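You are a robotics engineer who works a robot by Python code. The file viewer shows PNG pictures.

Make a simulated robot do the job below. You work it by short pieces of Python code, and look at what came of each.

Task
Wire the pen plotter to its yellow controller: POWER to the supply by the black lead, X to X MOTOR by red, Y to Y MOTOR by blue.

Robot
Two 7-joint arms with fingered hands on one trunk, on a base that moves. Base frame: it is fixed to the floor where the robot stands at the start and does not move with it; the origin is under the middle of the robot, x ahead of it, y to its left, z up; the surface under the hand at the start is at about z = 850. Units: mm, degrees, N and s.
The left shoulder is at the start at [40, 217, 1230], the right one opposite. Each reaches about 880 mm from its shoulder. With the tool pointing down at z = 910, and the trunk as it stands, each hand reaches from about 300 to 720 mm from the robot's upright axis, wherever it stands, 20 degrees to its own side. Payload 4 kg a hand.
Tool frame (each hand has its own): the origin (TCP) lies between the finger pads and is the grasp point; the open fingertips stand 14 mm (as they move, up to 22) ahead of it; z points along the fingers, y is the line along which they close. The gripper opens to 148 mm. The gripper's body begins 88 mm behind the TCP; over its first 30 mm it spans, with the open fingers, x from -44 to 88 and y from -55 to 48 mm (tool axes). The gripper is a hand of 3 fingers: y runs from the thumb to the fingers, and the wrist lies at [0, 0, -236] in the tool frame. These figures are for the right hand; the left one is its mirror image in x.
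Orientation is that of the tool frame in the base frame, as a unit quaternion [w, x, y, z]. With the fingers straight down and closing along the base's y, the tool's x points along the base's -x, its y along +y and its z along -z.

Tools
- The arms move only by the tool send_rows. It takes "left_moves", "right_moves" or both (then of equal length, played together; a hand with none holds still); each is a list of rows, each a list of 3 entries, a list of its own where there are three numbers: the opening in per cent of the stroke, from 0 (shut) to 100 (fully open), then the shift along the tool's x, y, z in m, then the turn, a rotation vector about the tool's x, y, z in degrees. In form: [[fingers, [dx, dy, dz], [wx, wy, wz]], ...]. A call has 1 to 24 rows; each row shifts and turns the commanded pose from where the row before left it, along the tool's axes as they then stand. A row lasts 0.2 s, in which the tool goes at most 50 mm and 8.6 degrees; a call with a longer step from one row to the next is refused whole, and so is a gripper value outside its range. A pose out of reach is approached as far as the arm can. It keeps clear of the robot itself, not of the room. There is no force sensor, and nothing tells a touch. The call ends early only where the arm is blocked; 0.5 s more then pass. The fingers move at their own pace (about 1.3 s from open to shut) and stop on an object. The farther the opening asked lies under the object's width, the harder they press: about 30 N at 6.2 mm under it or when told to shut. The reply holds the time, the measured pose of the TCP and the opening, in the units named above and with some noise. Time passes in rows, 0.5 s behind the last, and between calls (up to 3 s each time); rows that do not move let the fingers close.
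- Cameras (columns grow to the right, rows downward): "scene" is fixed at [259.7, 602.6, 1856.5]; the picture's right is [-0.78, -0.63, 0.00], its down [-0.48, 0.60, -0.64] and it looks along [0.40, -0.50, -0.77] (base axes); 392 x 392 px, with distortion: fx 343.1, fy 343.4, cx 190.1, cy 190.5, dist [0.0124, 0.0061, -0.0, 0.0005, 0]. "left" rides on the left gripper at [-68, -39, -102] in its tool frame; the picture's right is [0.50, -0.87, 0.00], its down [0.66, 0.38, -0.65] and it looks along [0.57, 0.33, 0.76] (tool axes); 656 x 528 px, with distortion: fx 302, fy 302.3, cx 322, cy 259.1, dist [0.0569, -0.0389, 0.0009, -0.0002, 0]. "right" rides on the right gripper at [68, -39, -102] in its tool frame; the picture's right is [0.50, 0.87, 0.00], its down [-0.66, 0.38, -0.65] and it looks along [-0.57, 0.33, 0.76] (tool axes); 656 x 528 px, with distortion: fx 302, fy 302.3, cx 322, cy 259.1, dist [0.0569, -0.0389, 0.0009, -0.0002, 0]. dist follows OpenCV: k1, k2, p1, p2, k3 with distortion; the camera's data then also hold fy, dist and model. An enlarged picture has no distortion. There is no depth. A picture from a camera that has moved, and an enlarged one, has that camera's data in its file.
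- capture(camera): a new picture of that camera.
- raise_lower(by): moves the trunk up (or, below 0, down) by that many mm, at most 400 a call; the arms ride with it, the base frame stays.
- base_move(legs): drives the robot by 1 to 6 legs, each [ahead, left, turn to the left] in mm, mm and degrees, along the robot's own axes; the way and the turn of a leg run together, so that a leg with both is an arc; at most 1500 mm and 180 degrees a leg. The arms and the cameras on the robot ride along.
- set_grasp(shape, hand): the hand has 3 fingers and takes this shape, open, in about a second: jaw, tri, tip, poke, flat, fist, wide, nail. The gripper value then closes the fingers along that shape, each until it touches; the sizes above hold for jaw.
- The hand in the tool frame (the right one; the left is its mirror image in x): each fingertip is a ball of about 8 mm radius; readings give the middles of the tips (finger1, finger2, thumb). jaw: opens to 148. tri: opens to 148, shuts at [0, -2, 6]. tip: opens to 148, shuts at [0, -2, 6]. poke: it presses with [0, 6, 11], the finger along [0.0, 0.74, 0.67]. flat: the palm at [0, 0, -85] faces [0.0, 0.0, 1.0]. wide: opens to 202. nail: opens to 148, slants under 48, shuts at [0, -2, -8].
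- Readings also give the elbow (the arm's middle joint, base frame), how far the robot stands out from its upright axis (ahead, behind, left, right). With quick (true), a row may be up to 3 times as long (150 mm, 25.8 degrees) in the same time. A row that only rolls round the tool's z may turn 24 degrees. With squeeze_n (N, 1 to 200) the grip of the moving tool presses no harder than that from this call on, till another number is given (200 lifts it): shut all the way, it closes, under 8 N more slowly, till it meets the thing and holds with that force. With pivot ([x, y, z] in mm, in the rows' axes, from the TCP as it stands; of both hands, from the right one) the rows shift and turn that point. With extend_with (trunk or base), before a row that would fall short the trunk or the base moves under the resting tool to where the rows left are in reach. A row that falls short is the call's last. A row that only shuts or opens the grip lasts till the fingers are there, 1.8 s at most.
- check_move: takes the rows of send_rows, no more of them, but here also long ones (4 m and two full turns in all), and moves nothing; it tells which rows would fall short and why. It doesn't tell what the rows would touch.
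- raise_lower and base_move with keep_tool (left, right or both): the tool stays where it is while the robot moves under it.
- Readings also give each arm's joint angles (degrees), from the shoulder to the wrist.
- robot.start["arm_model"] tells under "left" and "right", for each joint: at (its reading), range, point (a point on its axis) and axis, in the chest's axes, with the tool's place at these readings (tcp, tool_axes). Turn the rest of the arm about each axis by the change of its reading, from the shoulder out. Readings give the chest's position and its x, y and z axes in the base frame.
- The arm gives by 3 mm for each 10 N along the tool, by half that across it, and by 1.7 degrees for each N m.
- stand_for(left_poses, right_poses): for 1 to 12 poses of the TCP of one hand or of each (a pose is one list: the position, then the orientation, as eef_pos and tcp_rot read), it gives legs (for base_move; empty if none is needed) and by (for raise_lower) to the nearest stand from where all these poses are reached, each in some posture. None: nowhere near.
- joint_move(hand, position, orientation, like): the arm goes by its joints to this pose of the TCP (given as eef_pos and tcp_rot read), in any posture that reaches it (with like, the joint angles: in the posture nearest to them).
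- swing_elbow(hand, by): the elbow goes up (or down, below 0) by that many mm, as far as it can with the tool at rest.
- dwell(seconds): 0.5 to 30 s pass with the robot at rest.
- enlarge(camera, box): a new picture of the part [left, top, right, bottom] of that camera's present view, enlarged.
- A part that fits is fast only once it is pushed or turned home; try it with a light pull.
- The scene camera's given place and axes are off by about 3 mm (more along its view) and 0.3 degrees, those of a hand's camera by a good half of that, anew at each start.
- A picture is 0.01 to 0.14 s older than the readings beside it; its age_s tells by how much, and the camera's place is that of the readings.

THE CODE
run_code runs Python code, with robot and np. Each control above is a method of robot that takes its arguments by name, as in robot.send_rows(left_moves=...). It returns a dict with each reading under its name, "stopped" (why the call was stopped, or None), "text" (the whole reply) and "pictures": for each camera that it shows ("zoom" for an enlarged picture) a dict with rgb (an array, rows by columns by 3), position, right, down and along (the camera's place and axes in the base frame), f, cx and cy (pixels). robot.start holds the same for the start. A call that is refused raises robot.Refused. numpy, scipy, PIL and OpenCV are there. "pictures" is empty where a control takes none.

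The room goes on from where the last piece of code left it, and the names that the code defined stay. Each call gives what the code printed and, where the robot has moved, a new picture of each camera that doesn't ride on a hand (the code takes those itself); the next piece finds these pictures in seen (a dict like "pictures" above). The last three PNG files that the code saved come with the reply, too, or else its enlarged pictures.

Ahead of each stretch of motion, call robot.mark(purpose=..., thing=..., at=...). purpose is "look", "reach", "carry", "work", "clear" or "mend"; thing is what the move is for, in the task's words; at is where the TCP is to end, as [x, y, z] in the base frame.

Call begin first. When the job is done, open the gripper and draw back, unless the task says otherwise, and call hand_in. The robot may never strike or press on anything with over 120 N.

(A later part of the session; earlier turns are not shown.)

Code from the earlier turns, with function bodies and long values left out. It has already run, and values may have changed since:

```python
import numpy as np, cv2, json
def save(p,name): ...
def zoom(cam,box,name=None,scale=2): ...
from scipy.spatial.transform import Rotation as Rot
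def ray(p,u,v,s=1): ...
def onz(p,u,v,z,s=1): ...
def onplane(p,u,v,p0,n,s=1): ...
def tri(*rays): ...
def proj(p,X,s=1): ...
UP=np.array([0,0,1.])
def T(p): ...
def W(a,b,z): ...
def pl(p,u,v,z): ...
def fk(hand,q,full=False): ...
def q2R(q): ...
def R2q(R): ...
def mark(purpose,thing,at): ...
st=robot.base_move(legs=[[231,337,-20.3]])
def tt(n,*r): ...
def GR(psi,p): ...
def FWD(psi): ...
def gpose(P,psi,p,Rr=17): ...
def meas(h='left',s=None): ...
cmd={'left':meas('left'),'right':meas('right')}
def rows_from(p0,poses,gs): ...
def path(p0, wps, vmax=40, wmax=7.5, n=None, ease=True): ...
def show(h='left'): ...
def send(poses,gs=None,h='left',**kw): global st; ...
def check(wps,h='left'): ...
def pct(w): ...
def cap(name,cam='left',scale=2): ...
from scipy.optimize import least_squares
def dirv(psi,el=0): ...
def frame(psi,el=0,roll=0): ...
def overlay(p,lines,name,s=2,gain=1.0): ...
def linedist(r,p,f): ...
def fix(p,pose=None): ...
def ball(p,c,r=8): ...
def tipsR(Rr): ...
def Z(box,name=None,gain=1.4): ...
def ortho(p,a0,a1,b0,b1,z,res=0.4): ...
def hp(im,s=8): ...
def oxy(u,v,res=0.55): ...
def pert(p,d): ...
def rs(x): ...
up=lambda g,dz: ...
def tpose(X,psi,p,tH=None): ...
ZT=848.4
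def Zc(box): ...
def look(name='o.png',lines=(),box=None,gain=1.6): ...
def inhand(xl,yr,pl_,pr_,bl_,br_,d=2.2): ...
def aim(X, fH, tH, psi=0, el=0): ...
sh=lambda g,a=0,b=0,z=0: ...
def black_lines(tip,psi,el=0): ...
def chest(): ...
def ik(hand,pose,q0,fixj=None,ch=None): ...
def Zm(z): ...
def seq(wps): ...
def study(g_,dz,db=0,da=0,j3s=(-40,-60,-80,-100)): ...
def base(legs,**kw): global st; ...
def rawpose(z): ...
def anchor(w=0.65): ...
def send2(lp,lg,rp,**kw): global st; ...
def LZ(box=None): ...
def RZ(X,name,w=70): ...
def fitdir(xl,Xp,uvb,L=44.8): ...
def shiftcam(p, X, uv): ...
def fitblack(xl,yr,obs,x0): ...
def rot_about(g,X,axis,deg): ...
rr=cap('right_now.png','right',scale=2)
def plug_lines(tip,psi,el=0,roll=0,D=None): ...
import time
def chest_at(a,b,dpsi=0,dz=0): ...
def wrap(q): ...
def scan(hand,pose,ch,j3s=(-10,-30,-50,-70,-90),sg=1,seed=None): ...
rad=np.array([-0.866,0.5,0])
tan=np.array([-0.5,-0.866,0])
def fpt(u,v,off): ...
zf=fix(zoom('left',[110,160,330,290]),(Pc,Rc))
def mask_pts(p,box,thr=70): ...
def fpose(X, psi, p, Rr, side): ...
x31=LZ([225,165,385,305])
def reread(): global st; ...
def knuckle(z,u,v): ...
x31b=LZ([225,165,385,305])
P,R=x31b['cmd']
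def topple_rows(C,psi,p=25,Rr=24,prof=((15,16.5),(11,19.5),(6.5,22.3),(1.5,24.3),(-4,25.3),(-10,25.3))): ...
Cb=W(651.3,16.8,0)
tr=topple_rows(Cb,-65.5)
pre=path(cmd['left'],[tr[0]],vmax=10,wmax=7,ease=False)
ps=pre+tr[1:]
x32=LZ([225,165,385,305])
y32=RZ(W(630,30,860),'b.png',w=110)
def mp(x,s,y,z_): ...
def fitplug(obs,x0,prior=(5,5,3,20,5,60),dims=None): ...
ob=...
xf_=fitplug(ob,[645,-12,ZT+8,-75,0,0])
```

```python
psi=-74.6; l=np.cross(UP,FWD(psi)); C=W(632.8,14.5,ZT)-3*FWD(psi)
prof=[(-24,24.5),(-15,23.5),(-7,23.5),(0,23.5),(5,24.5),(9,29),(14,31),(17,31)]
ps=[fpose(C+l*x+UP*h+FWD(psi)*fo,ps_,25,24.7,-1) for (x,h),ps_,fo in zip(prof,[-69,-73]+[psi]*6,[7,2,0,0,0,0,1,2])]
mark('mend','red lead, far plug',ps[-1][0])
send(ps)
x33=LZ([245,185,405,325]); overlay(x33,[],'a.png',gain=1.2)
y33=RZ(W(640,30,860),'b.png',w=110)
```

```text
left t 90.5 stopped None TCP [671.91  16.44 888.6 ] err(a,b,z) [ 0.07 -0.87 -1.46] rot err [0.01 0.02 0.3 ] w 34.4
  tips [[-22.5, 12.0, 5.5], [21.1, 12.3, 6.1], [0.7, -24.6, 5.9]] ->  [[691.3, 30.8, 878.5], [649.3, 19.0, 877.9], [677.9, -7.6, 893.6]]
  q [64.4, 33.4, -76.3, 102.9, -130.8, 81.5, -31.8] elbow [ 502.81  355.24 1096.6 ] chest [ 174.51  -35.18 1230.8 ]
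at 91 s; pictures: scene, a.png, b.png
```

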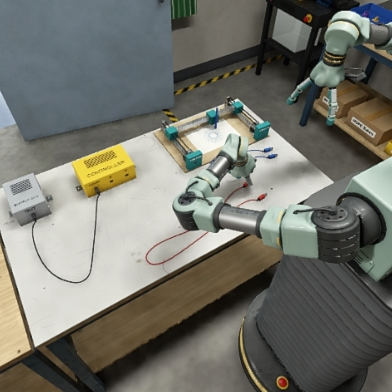

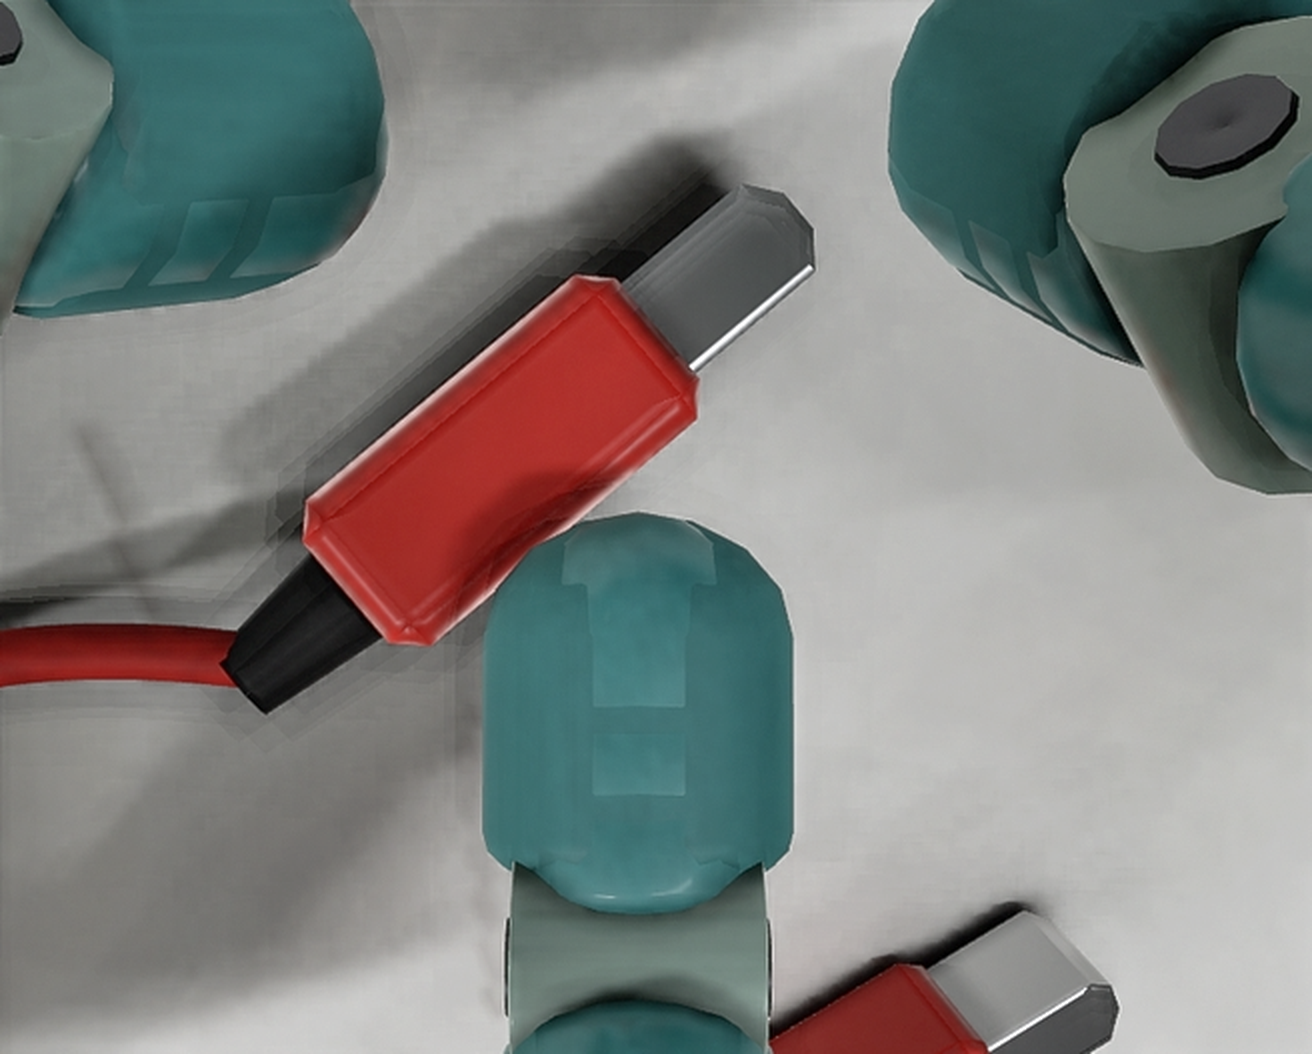

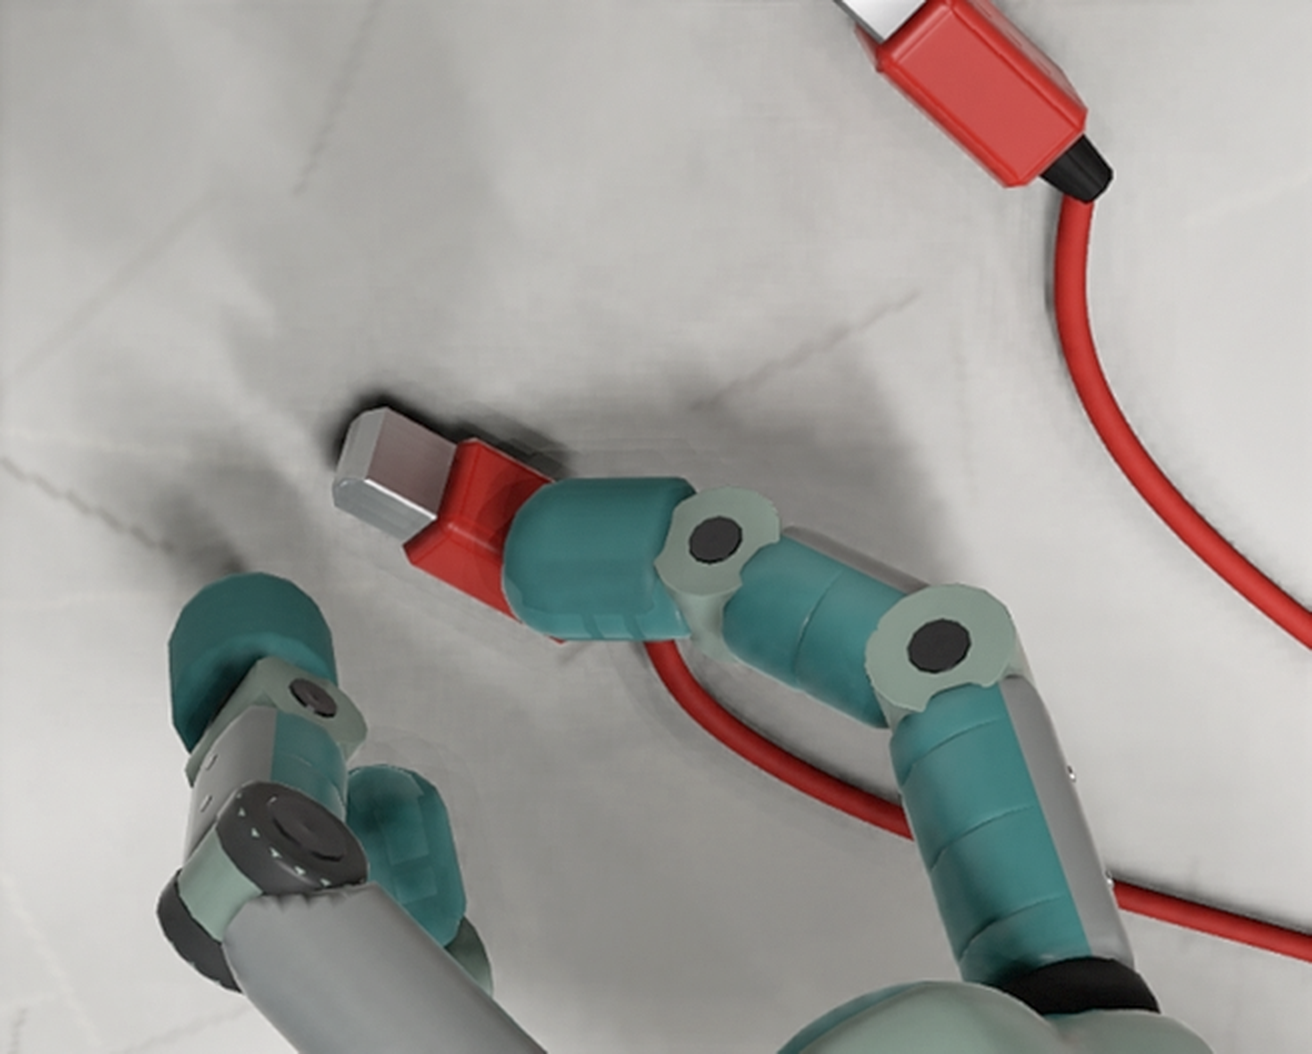

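```python
y33c=pert(y33,np.r_[W(0.8,2.6,0),0,0,0])
ob=[(x33,(745,185),(2,4,5.8)),(x33,(815,268),(2,-4,5.8)),(x33,(622,284),(14,4,5.8)),(x33,(693,371),(14,-4,5.8)),(x33,(243,688),(50.5,0,0)),
    (y33c,(390,407),(2,-4,-5.8)),(y33c,(365,478),(2,-4,5.8)),(y33c,(457,443),(14,-4,-5.8)),(y33c,(437,514),(14,-4,5.8)),(y33c,(412,538),(14,4,5.8))]
xf_=fitplug(ob,[660,-8,ZT+9,-72,0,-30])
L=plug_lines(W(*xf_[:3]),xf_[3],xf_[4],xf_[5]+90)
P,R=meas(); tipR=P+R@np.array(st['left_fingertips'][1])
f_,l_,u_=frame(*xf_[3:]); d=tipR-W(*xf_[:3]); print('finger in plug frame: back',-d@f_,'left',d@l_,'up',d@u_)
overlay(x33,L+[ball(x33,tipR,10)],'a.png',gain=1.3); overlay(y33c,L+[ball(y33c,tipR,10)],'b.png',gain=1.3)
print([T(q).round(1) for q in L[2][:4]],[T(q).round(1) for q in L[3][:4]])
```

```text
fit [662.1  -7.2 857.  -76.5  -6.3 -39. ] res px [ -0.  -1.   5.   2.  -9.   8.  -4.   8.   1.  -2.  -4.  -7. -11.  -5.   3.   3.  -7.   5. -12.   0.]
finger in plug frame: back 30.57132260208595 left -16.030536064404618 up 9.75140978292777
[array([659.4,   5.3, 868.4]), array([668.3,   8.3, 860.9]), array([658.2,   7.3, 848.6]), array([649.3,   4.3, 856.1])] [array([653.4,  30.5, 871.3]), array([662.3,  33.5, 863.8]), array([652.2,  32.4, 851.4]), array([643.3,  29.4, 858.9])]
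at 91 s; pictures: a.png, b.png
```

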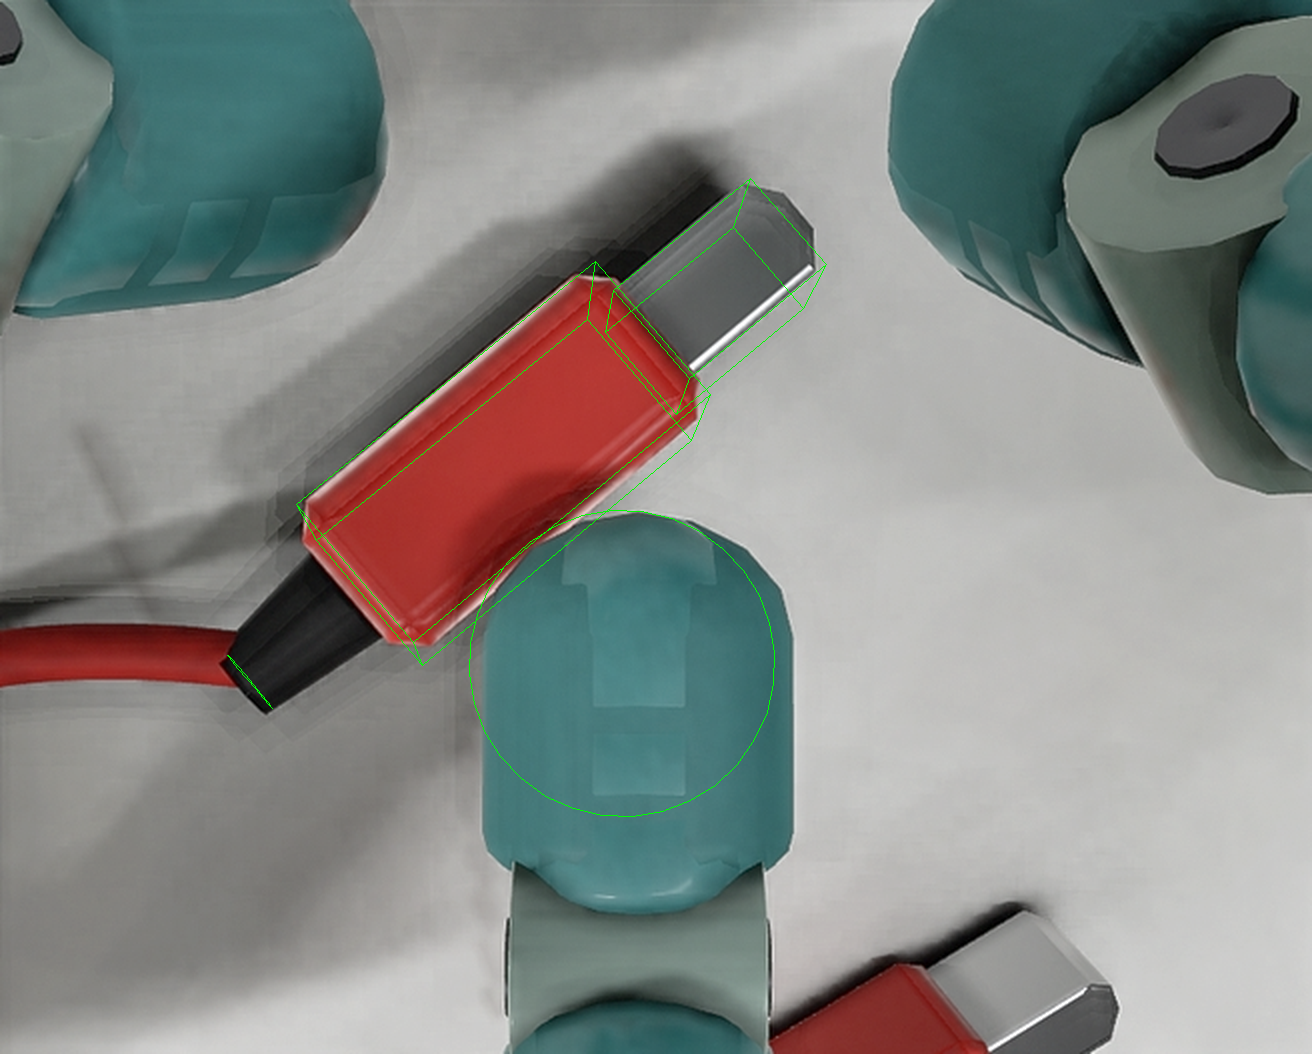

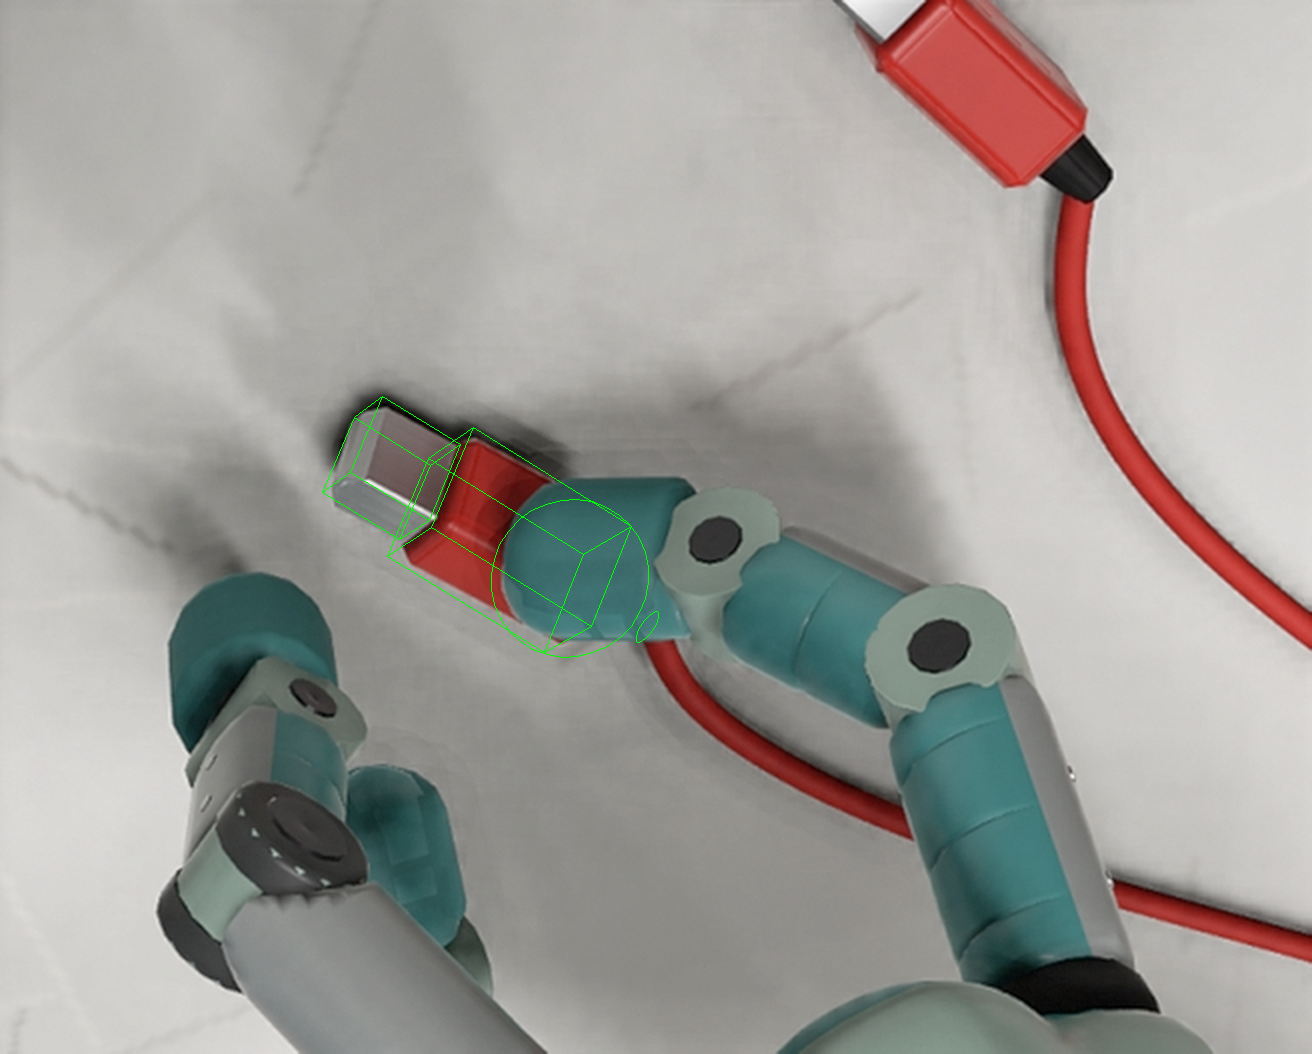

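```python
from scipy.optimize import minimize
from scipy.interpolate import splprep, splev
# far strand as first laid (right camera, 2x display)
uv=[(729,280),(730,297),(738,322),(760,346),(790,365),(830,385),(875,407),(915,437),(945,472),(975,517),(1000,543),(1018,553)]
pts=np.array([T(onz(rr,*q,ZT+(8 if i==0 else 5 if i==1 else 2.5),2))[:2] for i,q in enumerate(uv)])
tck,_=splprep(pts.T,s=3); cur=np.array(splev(np.linspace(0,1,400),tck)).T; sl=np.r_[0,np.cumsum(np.linalg.norm(np.diff(cur,axis=0),axis=1))]
SEG=20.; NS=int(sl[-1]//SEG); nd=np.array([np.interp(np.arange(NS+1)*SEG,sl,cur[:,k]) for k in range(2)]).T
hd=np.degrees(np.arctan2(*np.diff(nd,axis=0)[:,::-1].T)); rel=np.r_[hd[0]-94,np.diff(hd)]
print(sl[-1],NS,rel.round(0))
# plug frame: x backward along the cord, origin at the boot end, z up when standing; y = plug's right
corn=np.array([[-s_,y_*w_,z_*h_] for s_,w_,h_ in [(10.5,5.5,7.5),(35.5,5.5,7.5),(48,4,6),(10.5,6,6.8),(35.5,6,6.8),(10.5,4.8,8),(35.5,4.8,8)] for y_ in (1,-1) for z_ in (1,-1)])
REST=Rot.from_euler('z',rel[:,None],degrees=True).as_matrix()
def rv2m(v):
    t=np.linalg.norm(v,axis=-1)[...,None,None]+1e-12; K=np.zeros(v.shape[:-1]+(3,3))
    K[...,0,1]=-v[...,2];K[...,0,2]=v[...,1];K[...,1,0]=v[...,2];K[...,1,2]=-v[...,0];K[...,2,0]=-v[...,1];K[...,2,1]=v[...,0]
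    return np.eye(3)+np.sin(t)/t*K+(1-np.cos(t))/t**2*(K@K)
def energy(X,th,EI,GJ,Wp,full=False):
    z0=X[:,0]*20; el=X[:,1]; J=X[:,2:].reshape(len(X),NS,3)
    Rp=rv2m(np.c_[0*el,el,0*el])@rv2m(np.array([th,0,0.])); p=np.c_[0*z0,0*z0,z0]
    E=Wp*(z0+Rp[:,2,0]*(-26)); cz=z0[:,None]+np.einsum('nk,ck->nc',Rp[:,2,:],corn); E=E+(0.5*600*np.minimum(cz,0)**2).sum(1)
    R=Rp; Jm=rv2m(J); P=[p]
    for i in range(NS):
        R=R@REST[i]@Jm[:,i]; q=p+SEG*R[:,:,0]; E=E+SEG*0.5*(p[:,2]+q[:,2])+0.5*150*np.minimum(q[:,2]-2,0)**2; p=q; P.append(p)
    E=E+(0.5*GJ/SEG*J[:,:,0]**2+0.5*EI/SEG*(J[:,:,1]**2+J[:,:,2]**2)).sum(1)+0.5*GJ/100*R[:,2,1]**2
    return (E,np.array(P)[:,0]) if full else E
def solve(th,x0,*pr):
    n=len(x0)
    def f(x):
        X=np.r_[x+1e-5*np.eye(n),x-1e-5*np.eye(n),x[None]]; E=energy(X,th,*pr); return E[-1],(E[:n]-E[n:2*n])/2e-5
    so=minimize(f,x0,jac=True,method='BFGS',options=dict(maxiter=400,gtol=0.5)); return so.x,so.fun
t0=time.time()
for pr in [(3e5,2.2e5,400),(3e5,2.2e5,800)]:
    x00,E0=solve(0,np.r_[0.4,np.zeros(1+3*NS)],*pr)
    for sg in (1,-1):
        x=x00.copy(); out=[]
        for th in (20,40,60,75,83,90,97):
            x,E=solve(np.radians(sg*th),x,*pr); P_=energy(x[None],np.radians(sg*th),*pr,full=True)[1]
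            out.append('%d: E %d el %.0f zmax %.0f'%(sg*th,E-E0,np.degrees(x[1]),P_[:,2].max()))
        print(pr,out)
    if time.time()-t0>100: break
print(time.time()-t0)
```

```text
426.6036953805442 21 [-37.  18.  14.  10.   6.   4.   1.  -1.  -3.  -5.  -5.  -4.  -3.  -2.  -1.  -1.   0.   1.   3.   5.   8.]
(300000.0, 220000.0, 400) ['20: E 343 el -0 zmax 9', '40: E 628 el -0 zmax 9', '60: E 917 el -3 zmax 10', '75: E 934 el -7 zmax 11', '83: E 859 el -8 zmax 11', '90: E 792 el -8 zmax 11', '97: E 1135 el -8 zmax 11']
(300000.0, 220000.0, 400) ['-20: E 914 el 0 zmax 10', '-40: E 1560 el 0 zmax 13', '-60: E 1806 el 1 zmax 15', '-75: E 1661 el 1 zmax 17', '-83: E 1458 el 1 zmax 17', '-90: E 1274 el 1 zmax 17', '-97: E 1725 el 1 zmax 17']
(300000.0, 220000.0, 800) ['20: E 761 el -0 zmax 9', '40: E 1143 el -0 zmax 9', '60: E 1184 el -1 zmax 9', '75: E 937 el -3 zmax 9', '83: E 630 el -5 zmax 9', '90: E 388 el -6 zmax 9', '97: E 932 el -5 zmax 9']
(300000.0, 220000.0, 800) ['-20: E 1332 el 0 zmax 10', '-40: E 2073 el 0 zmax 13', '-60: E 2030 el 0 zmax 15', '-75: E 1427 el 0 zmax 17', '-83: E 899 el 0 zmax 17', '-90: E 475 el 0 zmax 17', '-97: E 1165 el 0 zmax 17']
25.956394910812378
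at 91 s; pictures: none, as the robot has not moved
```

```python
psi=-75.5; l=np.cross(UP,FWD(psi)); g0=cmd['left']
ps=[(g0[0]+l*x+UP*dz+FWD(psi)*fo,g0[1]) for x,dz,fo in [(3.5,-0.5,0.5),(7.5,-1.8,1),(11.5,-3.6,1.5),(15,-5.5,1.5)]]
mark('work','red lead, far plug',ps[-1][0])
send(ps)
x34=LZ([245,165,405,305]); overlay(x34,[],'a.png',gain=1.2)
y34=RZ(W(660,30,860),'b.png',w=100)
```

```text
left t 91.8 stopped None TCP [686.24  19.21 883.3 ] err(a,b,z) [-0.5  -0.41 -1.26] rot err [0.01 0.02 0.3 ] w 34.7
  tips [[-22.5, 12.0, 5.5], [20.9, 10.8, 6.3], [0.7, -24.6, 5.9]] ->  [[705.6, 33.5, 873.2], [664.2, 20.4, 873.0], [692.3, -4.8, 888.3]]
  q [64.5, 32.5, -76.2, 99.0, -129.4, 80.5, -34.6] elbow [ 506.35  349.73 1098.3 ] chest [ 174.32  -35.25 1230.9 ]
at 92 s; pictures: scene, a.png, b.png
```

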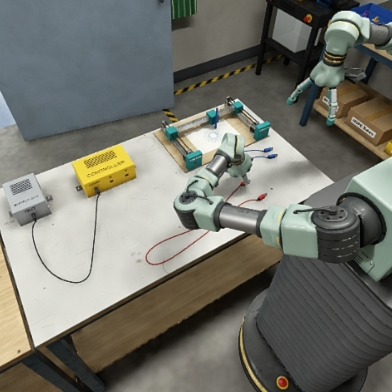

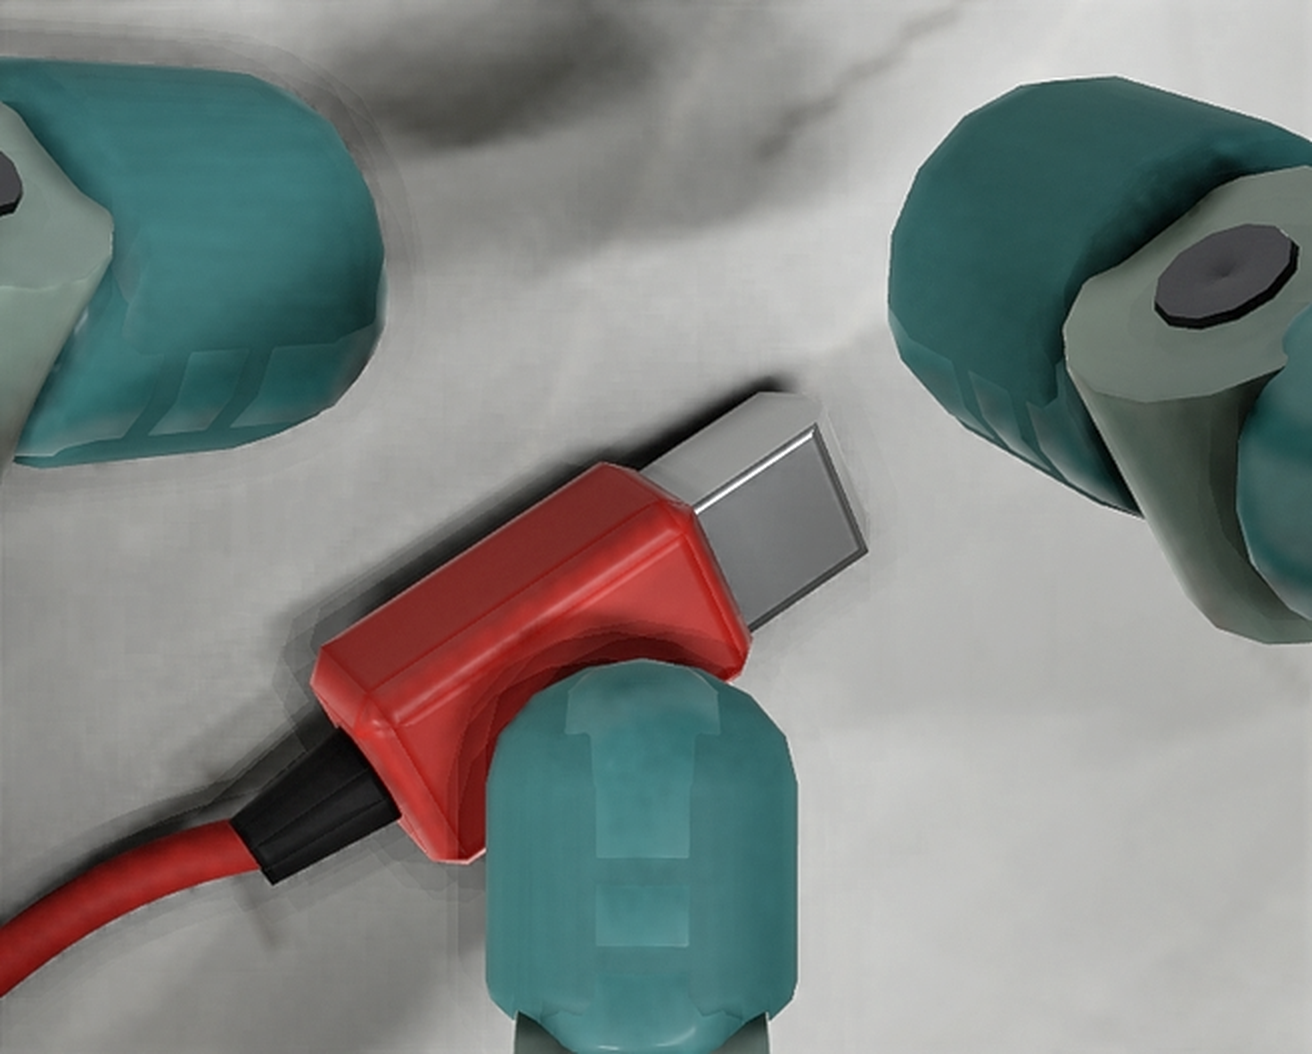

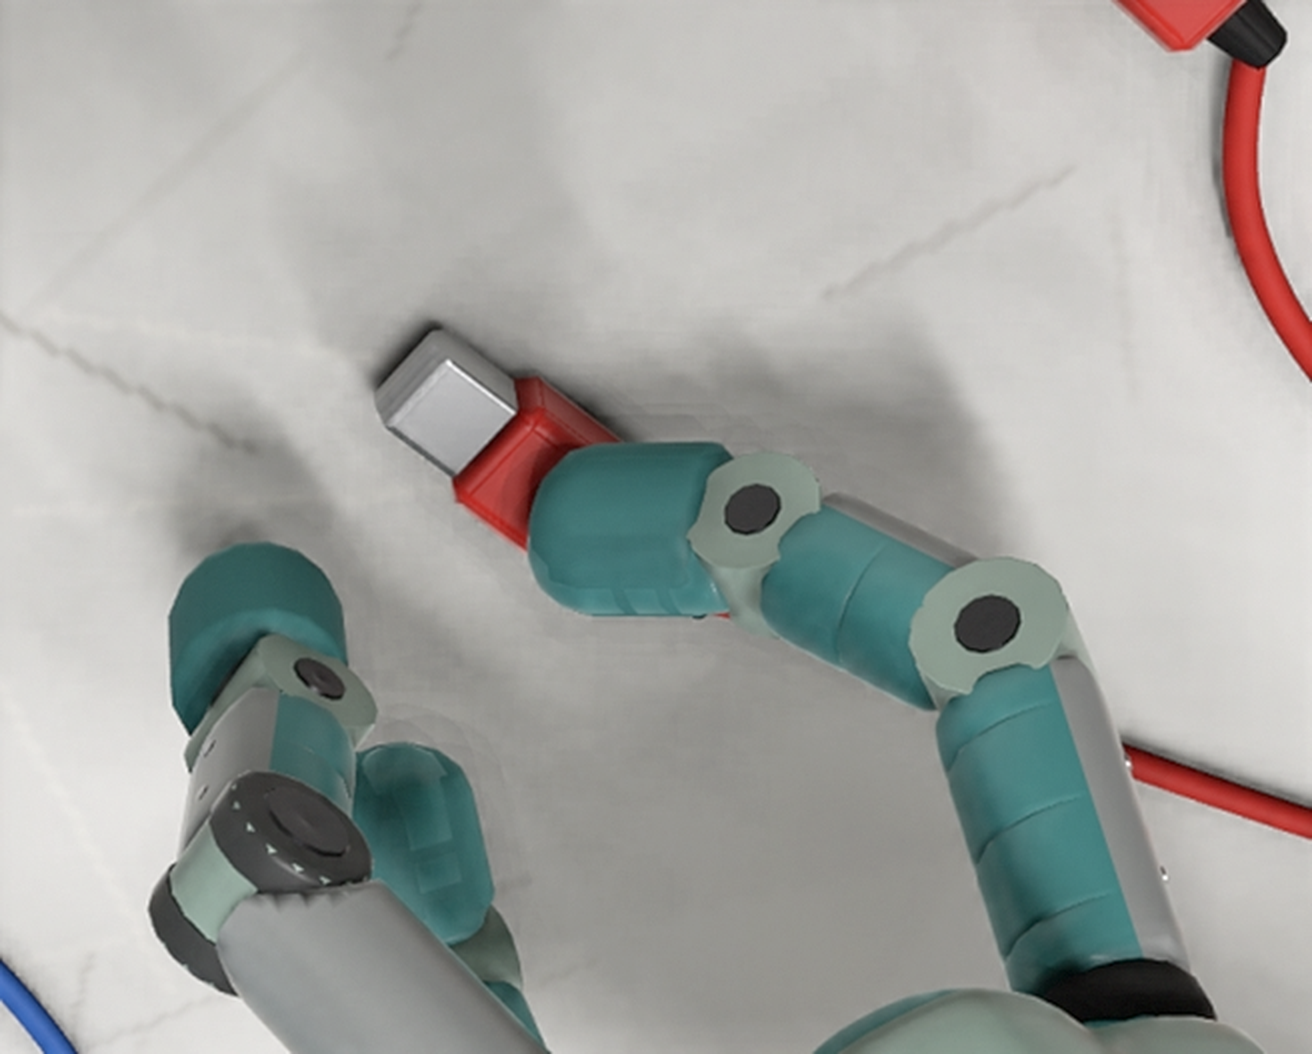

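```python
y34c=pert(y34,np.r_[W(0.8,2.6,0),0,0,0])
ob=[(x34,(815,428),(2.2,5.8,4)),(x34,(866,550),(2.2,-5.8,4)),(x34,(762,391),(2.2,5.8,-4)),(x34,(696,513),(14,5.8,4)),(x34,(752,630),(14,-5.8,4)),(x34,(252,852),(50.5,0,0)),
    (y34c,(448,360),(2.2,-5.8,4)),(y34c,(388,428),(2.2,5.8,4)),(y34c,(517,412),(14,-5.8,4)),(y34c,(455,476),(14,5.8,4)),(y34c,(443,327),(2.2,-5.8,-4))]
xf_=fitplug(ob,[670,-8,ZT+6,-82,0,0])
L=plug_lines(W(*xf_[:3]),xf_[3],xf_[4],xf_[5])
P,R=meas(); tipR=P+R@np.array(st['left_fingertips'][1])
f_,l_,u_=frame(*xf_[3:]); d=tipR-W(*xf_[:3]); print('finger in plug frame: back',-d@f_,'left',d@l_,'up',d@u_)
overlay(x34,L+[ball(x34,tipR,10)],'a.png',gain=1.3)
print([T(q).round(1) for q in L[2][:4]],[T(q).round(1) for q in L[3][:4]])
```

```text
fit [670.5  -6.  853.3 -83.6  -7.    2.3] res px [  7.  -3.   4.   4.  -1.   1. -10.   3. -12.  13.   3.   0.  -7.  -7. -12.  -5.  -4.  -0.  -7.   5.  -5.   1.]
finger in plug frame: back 29.16496570492653 left -2.633826284813054 up 16.43407294193131
[array([676.7,   7.9, 861.3]), array([677. ,   9.4, 849.4]), array([661.1,   7.7, 848.7]), array([660.8,   6.2, 860.6])] [array([673.8,  33.6, 864.4]), array([674.2,  35.1, 852.5]), array([658.3,  33.4, 851.9]), array([657.9,  31.8, 863.8])]
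at 92 s; pictures: a.png
```

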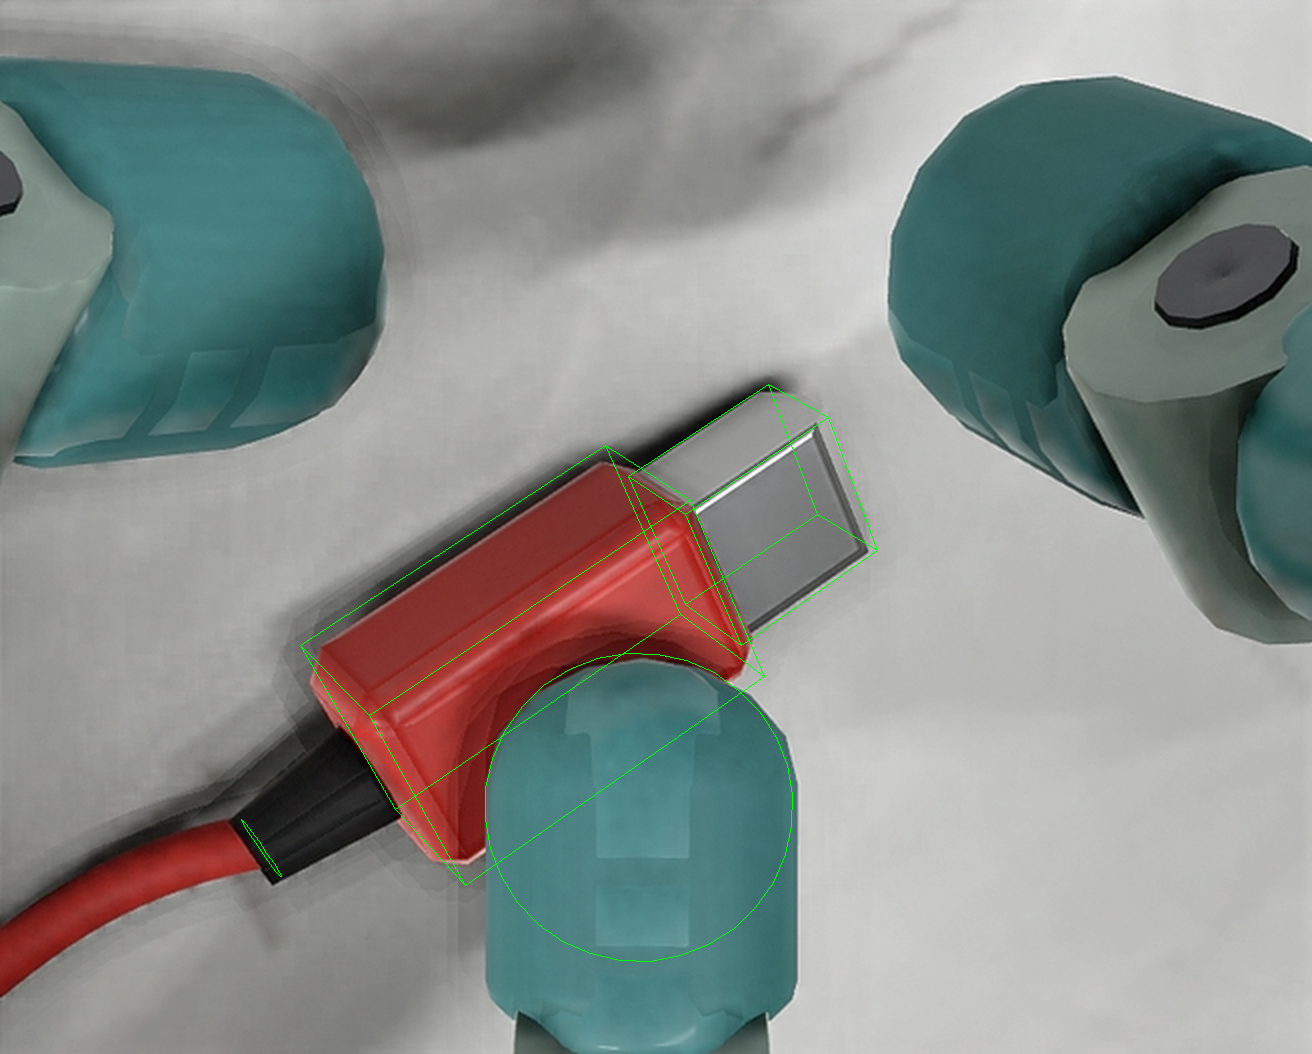

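```python
Pk=W(666.6,29,0)
g1=sh(cmd['left'],-1,0.5,4.5)
g2=gpose(Pk+UP*877.5,-83.6,47,24.7)
ps=[g1]+path(g1,[g2],vmax=15,wmax=7.5,ease=False)
mark('reach','red lead, far plug',gpose(Pk+UP*859.4,-83.6,48,18.5)[0])
send(ps)
x35=LZ([225,165,385,305]); overlay(x35,[],'a.png',gain=1.2)
y35=RZ(W(660,30,860),'b.png',w=100)
```

```text
left t 94.1 stopped None TCP [666.64  25.15 889.1 ] err(a,b,z) [-0.41  0.16 -1.52] rot err [-0.13 -0.06  0.11] w 34.5
  tips [[-22.5, 12.0, 5.5], [21.9, 11.7, 6.3], [0.7, -24.6, 5.9]] ->  [[688.5, 31.8, 876.6], [644.5, 26.0, 876.2], [668.3, 4.1, 903.1]]
  q [50.9, 40.4, -64.1, 98.8, -106.7, 63.0, -58.6] elbow [ 447.53  394.86 1054.4 ] chest [ 174.67  -35.33 1229.8 ]
at 94 s; pictures: scene, a.png, b.png
```

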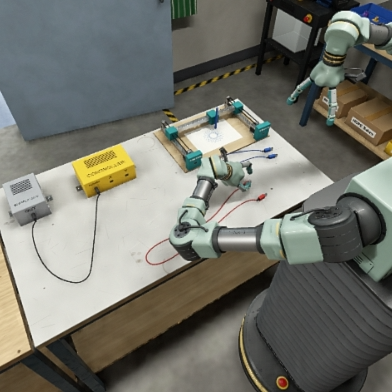

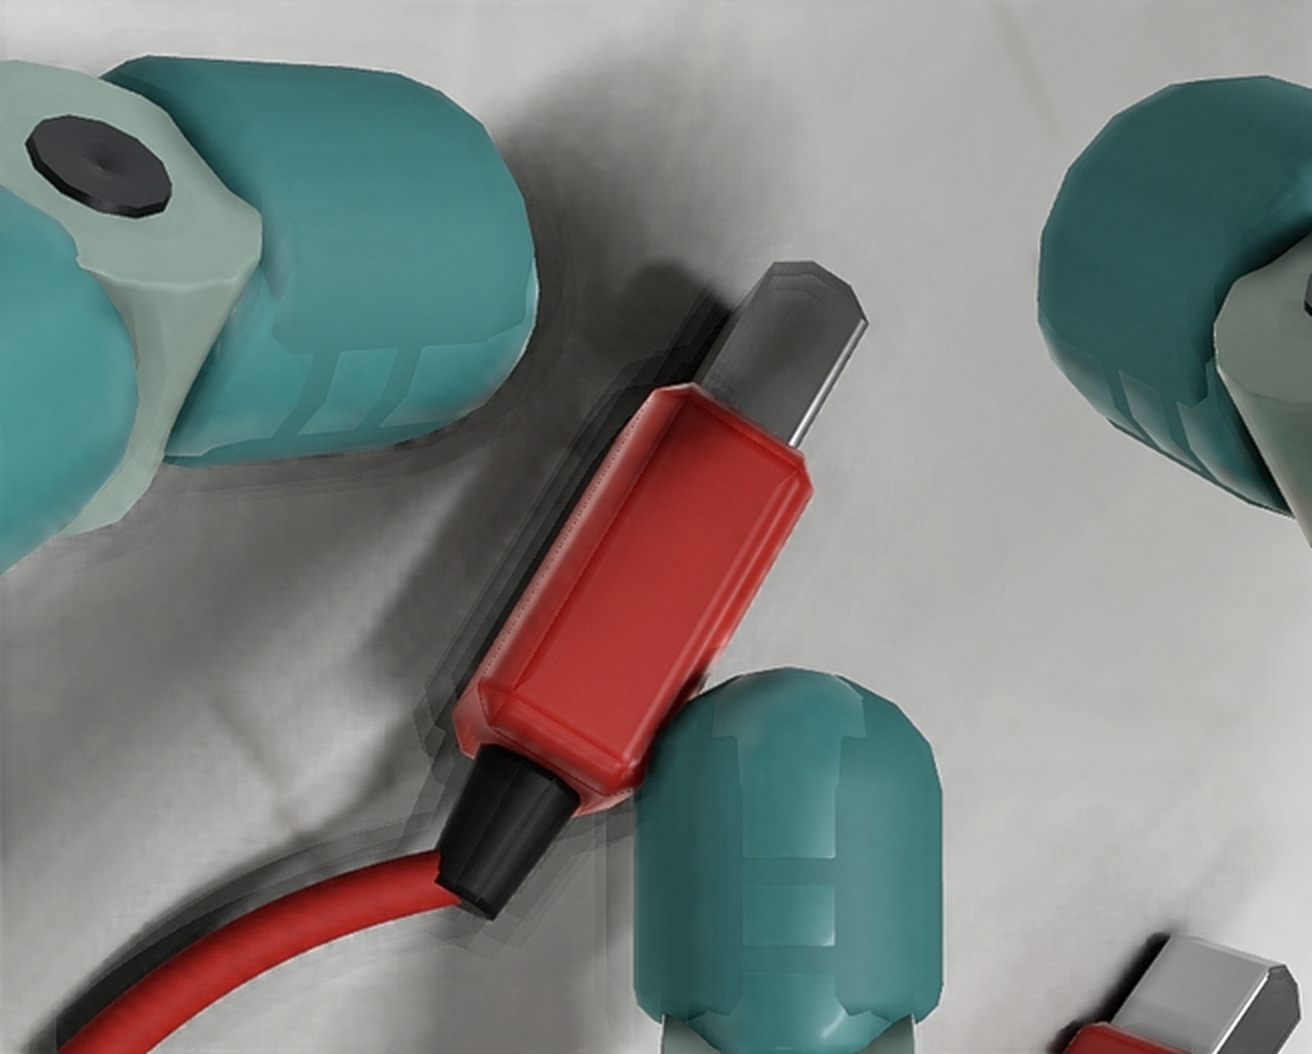

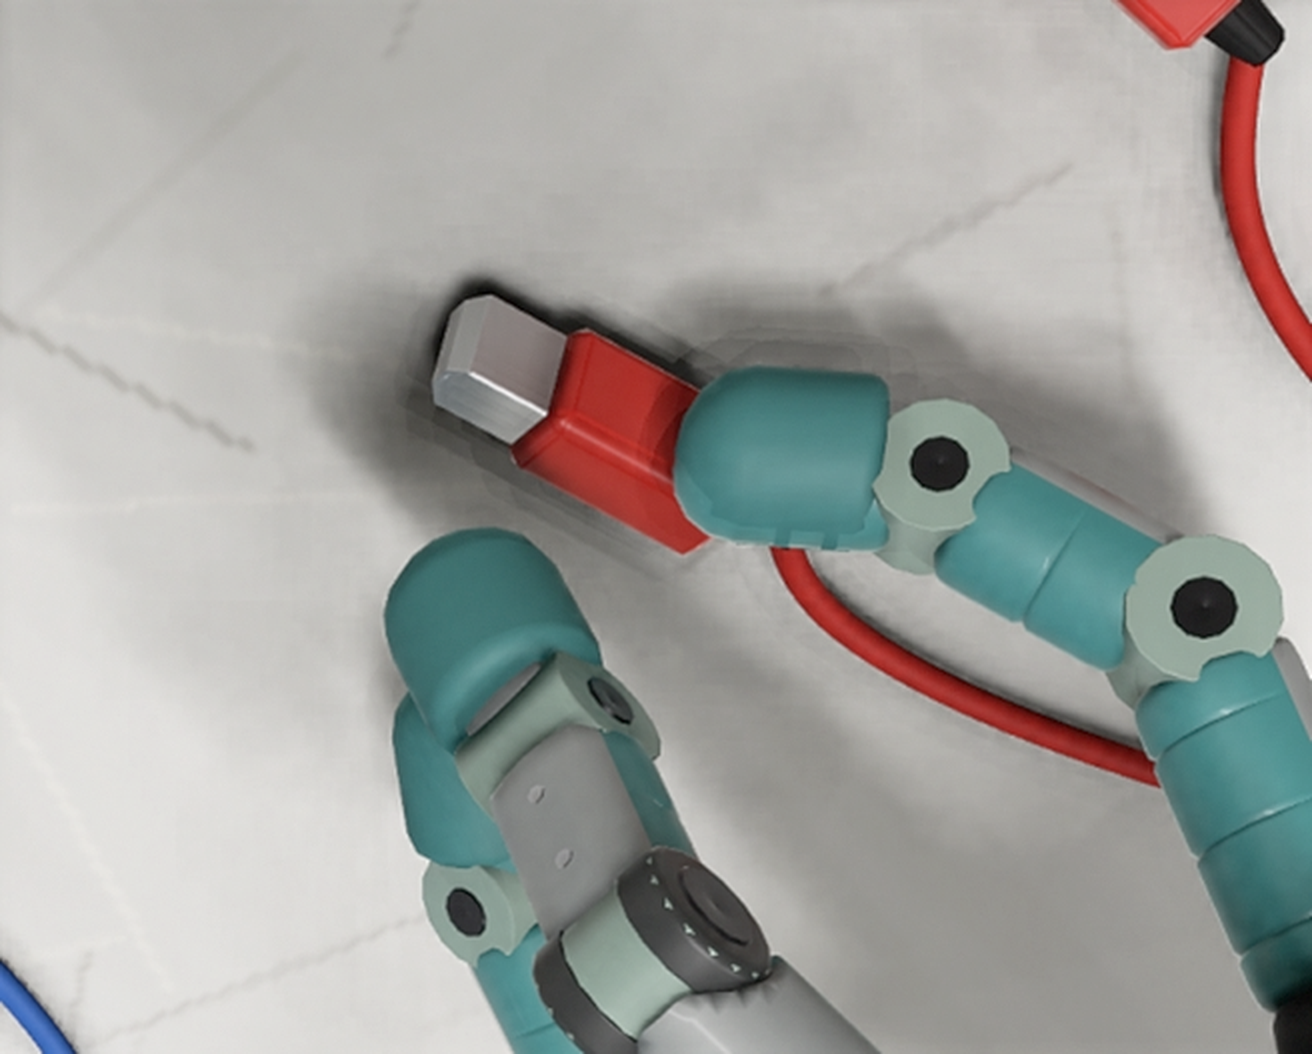

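```python
t0=time.time()
for pr in [(3e5,2.2e5,150),(8e5,6e5,200),(8e5,6e5,450),(2e6,1.5e6,450)]:
    x00,E0=solve(0,np.r_[0.4,np.zeros(1+3*NS)],*pr)
    for sg in (1,-1):
        x=x00.copy(); out=[]
        for th in (20,40,60,75,83,90):
            x,E=solve(np.radians(sg*th),x,*pr); P_=energy(x[None],np.radians(sg*th),*pr,full=True)[1]
            out.append('%d: E %d el %.0f zmax %.0f'%(sg*th,E-E0,np.degrees(x[1]),P_[:,2].max()))
        print(pr,out)
    if time.time()-t0>100: break
y35c=pert(y35,np.r_[W(0.8,2.6,0),0,0,0])
ob=[(x35,(773,262),(2,4,5.8)),(x35,(866,322),(2,-4,5.8)),(x35,(697,382),(14,4,5.8)),(x35,(797,445),(14,-4,5.8)),(x35,(466,897),(50.5,0,0)),
    (y35c,(493,296),(2,-4,-5.8)),(y35c,(470,372),(2,-4,5.8)),(y35c,(567,336),(14,-4,-5.8)),(y35c,(547,413),(14,-4,5.8)),(y35c,(512,444),(14,4,5.8))]
xf_=fitplug(ob,[660,-8,ZT+9,-78,0,-40])
```

```text
(300000.0, 220000.0, 150) ['20: E 80 el 0 zmax 9', '40: E 311 el -1 zmax 10', '60: E 614 el -6 zmax 12', '75: E 788 el -9 zmax 13', '83: E 865 el -10 zmax 12', '90: E 932 el -10 zmax 12']
(300000.0, 220000.0, 150) ['-20: E 638 el 3 zmax 9', '-40: E 1174 el 10 zmax 10', '-60: E 1537 el 13 zmax 11', '-75: E 2371 el 17 zmax 9', '-83: E 1665 el 13 zmax 11', '-90: E 1656 el 12 zmax 12']
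(800000.0, 600000.0, 200) ['20: E 124 el 0 zmax 9', '40: E 681 el -3 zmax 11', '60: E 1411 el -7 zmax 13', '75: E 1979 el -10 zmax 13', '83: E 2291 el -11 zmax 13', '90: E 2553 el -12 zmax 13']
(800000.0, 600000.0, 200) ['-20: E 920 el 4 zmax 10', '-40: E 1781 el 7 zmax 13', '-60: E 2471 el 7 zmax 16', '-75: E 2825 el 7 zmax 18', '-83: E 2947 el 6 zmax 18', '-90: E 3050 el 5 zmax 19']
(800000.0, 600000.0, 450) ['20: E 386 el -0 zmax 9', '40: E 1057 el -1 zmax 10', '60: E 1799 el -6 zmax 12', '75: E 2205 el -9 zmax 13', '83: E 2392 el -10 zmax 12', '90: E 2549 el -10 zmax 12']
(800000.0, 600000.0, 450) ['-20: E 1217 el 1 zmax 11', '-40: E 2178 el 1 zmax 16', '-60: E 2701 el 1 zmax 19', '-75: E 2755 el 1 zmax 21', '-83: E 2659 el 1 zmax 21', '-90: E 2586 el 1 zmax 21']
(2000000.0, 1500000.0, 450) ['20: E 452 el -0 zmax 9', '40: E 1779 el -3 zmax 11', '60: E 3442 el -8 zmax 13', '75: E 4724 el -10 zmax 13', '83: E 5403 el -11 zmax 13', '90: E 5997 el -11 zmax 13']
(2000000.0, 1500000.0, 450) ['-20: E 1489 el 1 zmax 12', '-40: E 2858 el 1 zmax 18', '-60: E 3943 el 1 zmax 21', '-75: E 4547 el 1 zmax 23', '-83: E 4792 el 1 zmax 23', '-90: E 5046 el 1 zmax 24']
fit [662.3  -6.  857.8 -75.7  -6.  -31. ] res px [ 0. -6.  4. -4. -2.  9. -3.  8.  2. -5. -3. -4. -6. -5.  5.  5. -0.  4. -0.  2.]
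at 94 s; pictures: none, as the robot has not moved
```

```python
def rpose(XL,psi,p,roll,Rr):
    # left fingertip (as reported) at XL, hand rolled about the plug's axis (+: left finger up)
    R=Rot.from_rotvec(FWD(psi)*np.radians(roll)).as_matrix()@GR(psi,p)
    return (np.array(XL)-R@np.array([-0.866*Rr,Rr/2,6.]),R)
anchor()
psi=-76; l=np.cross(UP,FWD(psi)); C=W(662.3,-6,ZT)-34*FWD(psi)-5*l
gA_=rpose(C+l*14+UP*32,-80,44,9,21); gB_=rpose(C-2.2*l+UP*32,psi,42,16,18.5)
ps=path(cmd['left'],[gA_,gB_],vmax=10,wmax=5,ease=False); n=len(ps)
gs=[pct(x) for x in np.interp(np.arange(n),[0,n-2],[30,21])]
mark('mend','red lead, far plug',gB_[0])
send(ps,gs)
x36=LZ([205,165,365,305]); overlay(x36,[],'a.png',gain=1.2)
y36=RZ(W(650,25,860),'b.png',w=100)
```

```text
left t 95.8 stopped None TCP [630.94  17.31 886.8 ] err(a,b,z) [ 0.95 -0.73  0.58] rot err [-0.06 -0.08  0.18] w 23.0
  tips [[-12.7, 7.9, 4.2], [12.7, 8.2, 3.9], [-0.6, -17.7, 5.1]] ->  [[644.3, 23.8, 882.2], [620.5, 18.3, 875.2], [633.4, 0.9, 894.7]]
  q [44.9, 43.2, -66.8, 121.5, -148.7, 62.7, -26.8] elbow [ 420.66  409.73 1037.3 ] chest [ 174.46  -35.62 1229.7 ]
at 96 s; pictures: scene, a.png, b.png
```

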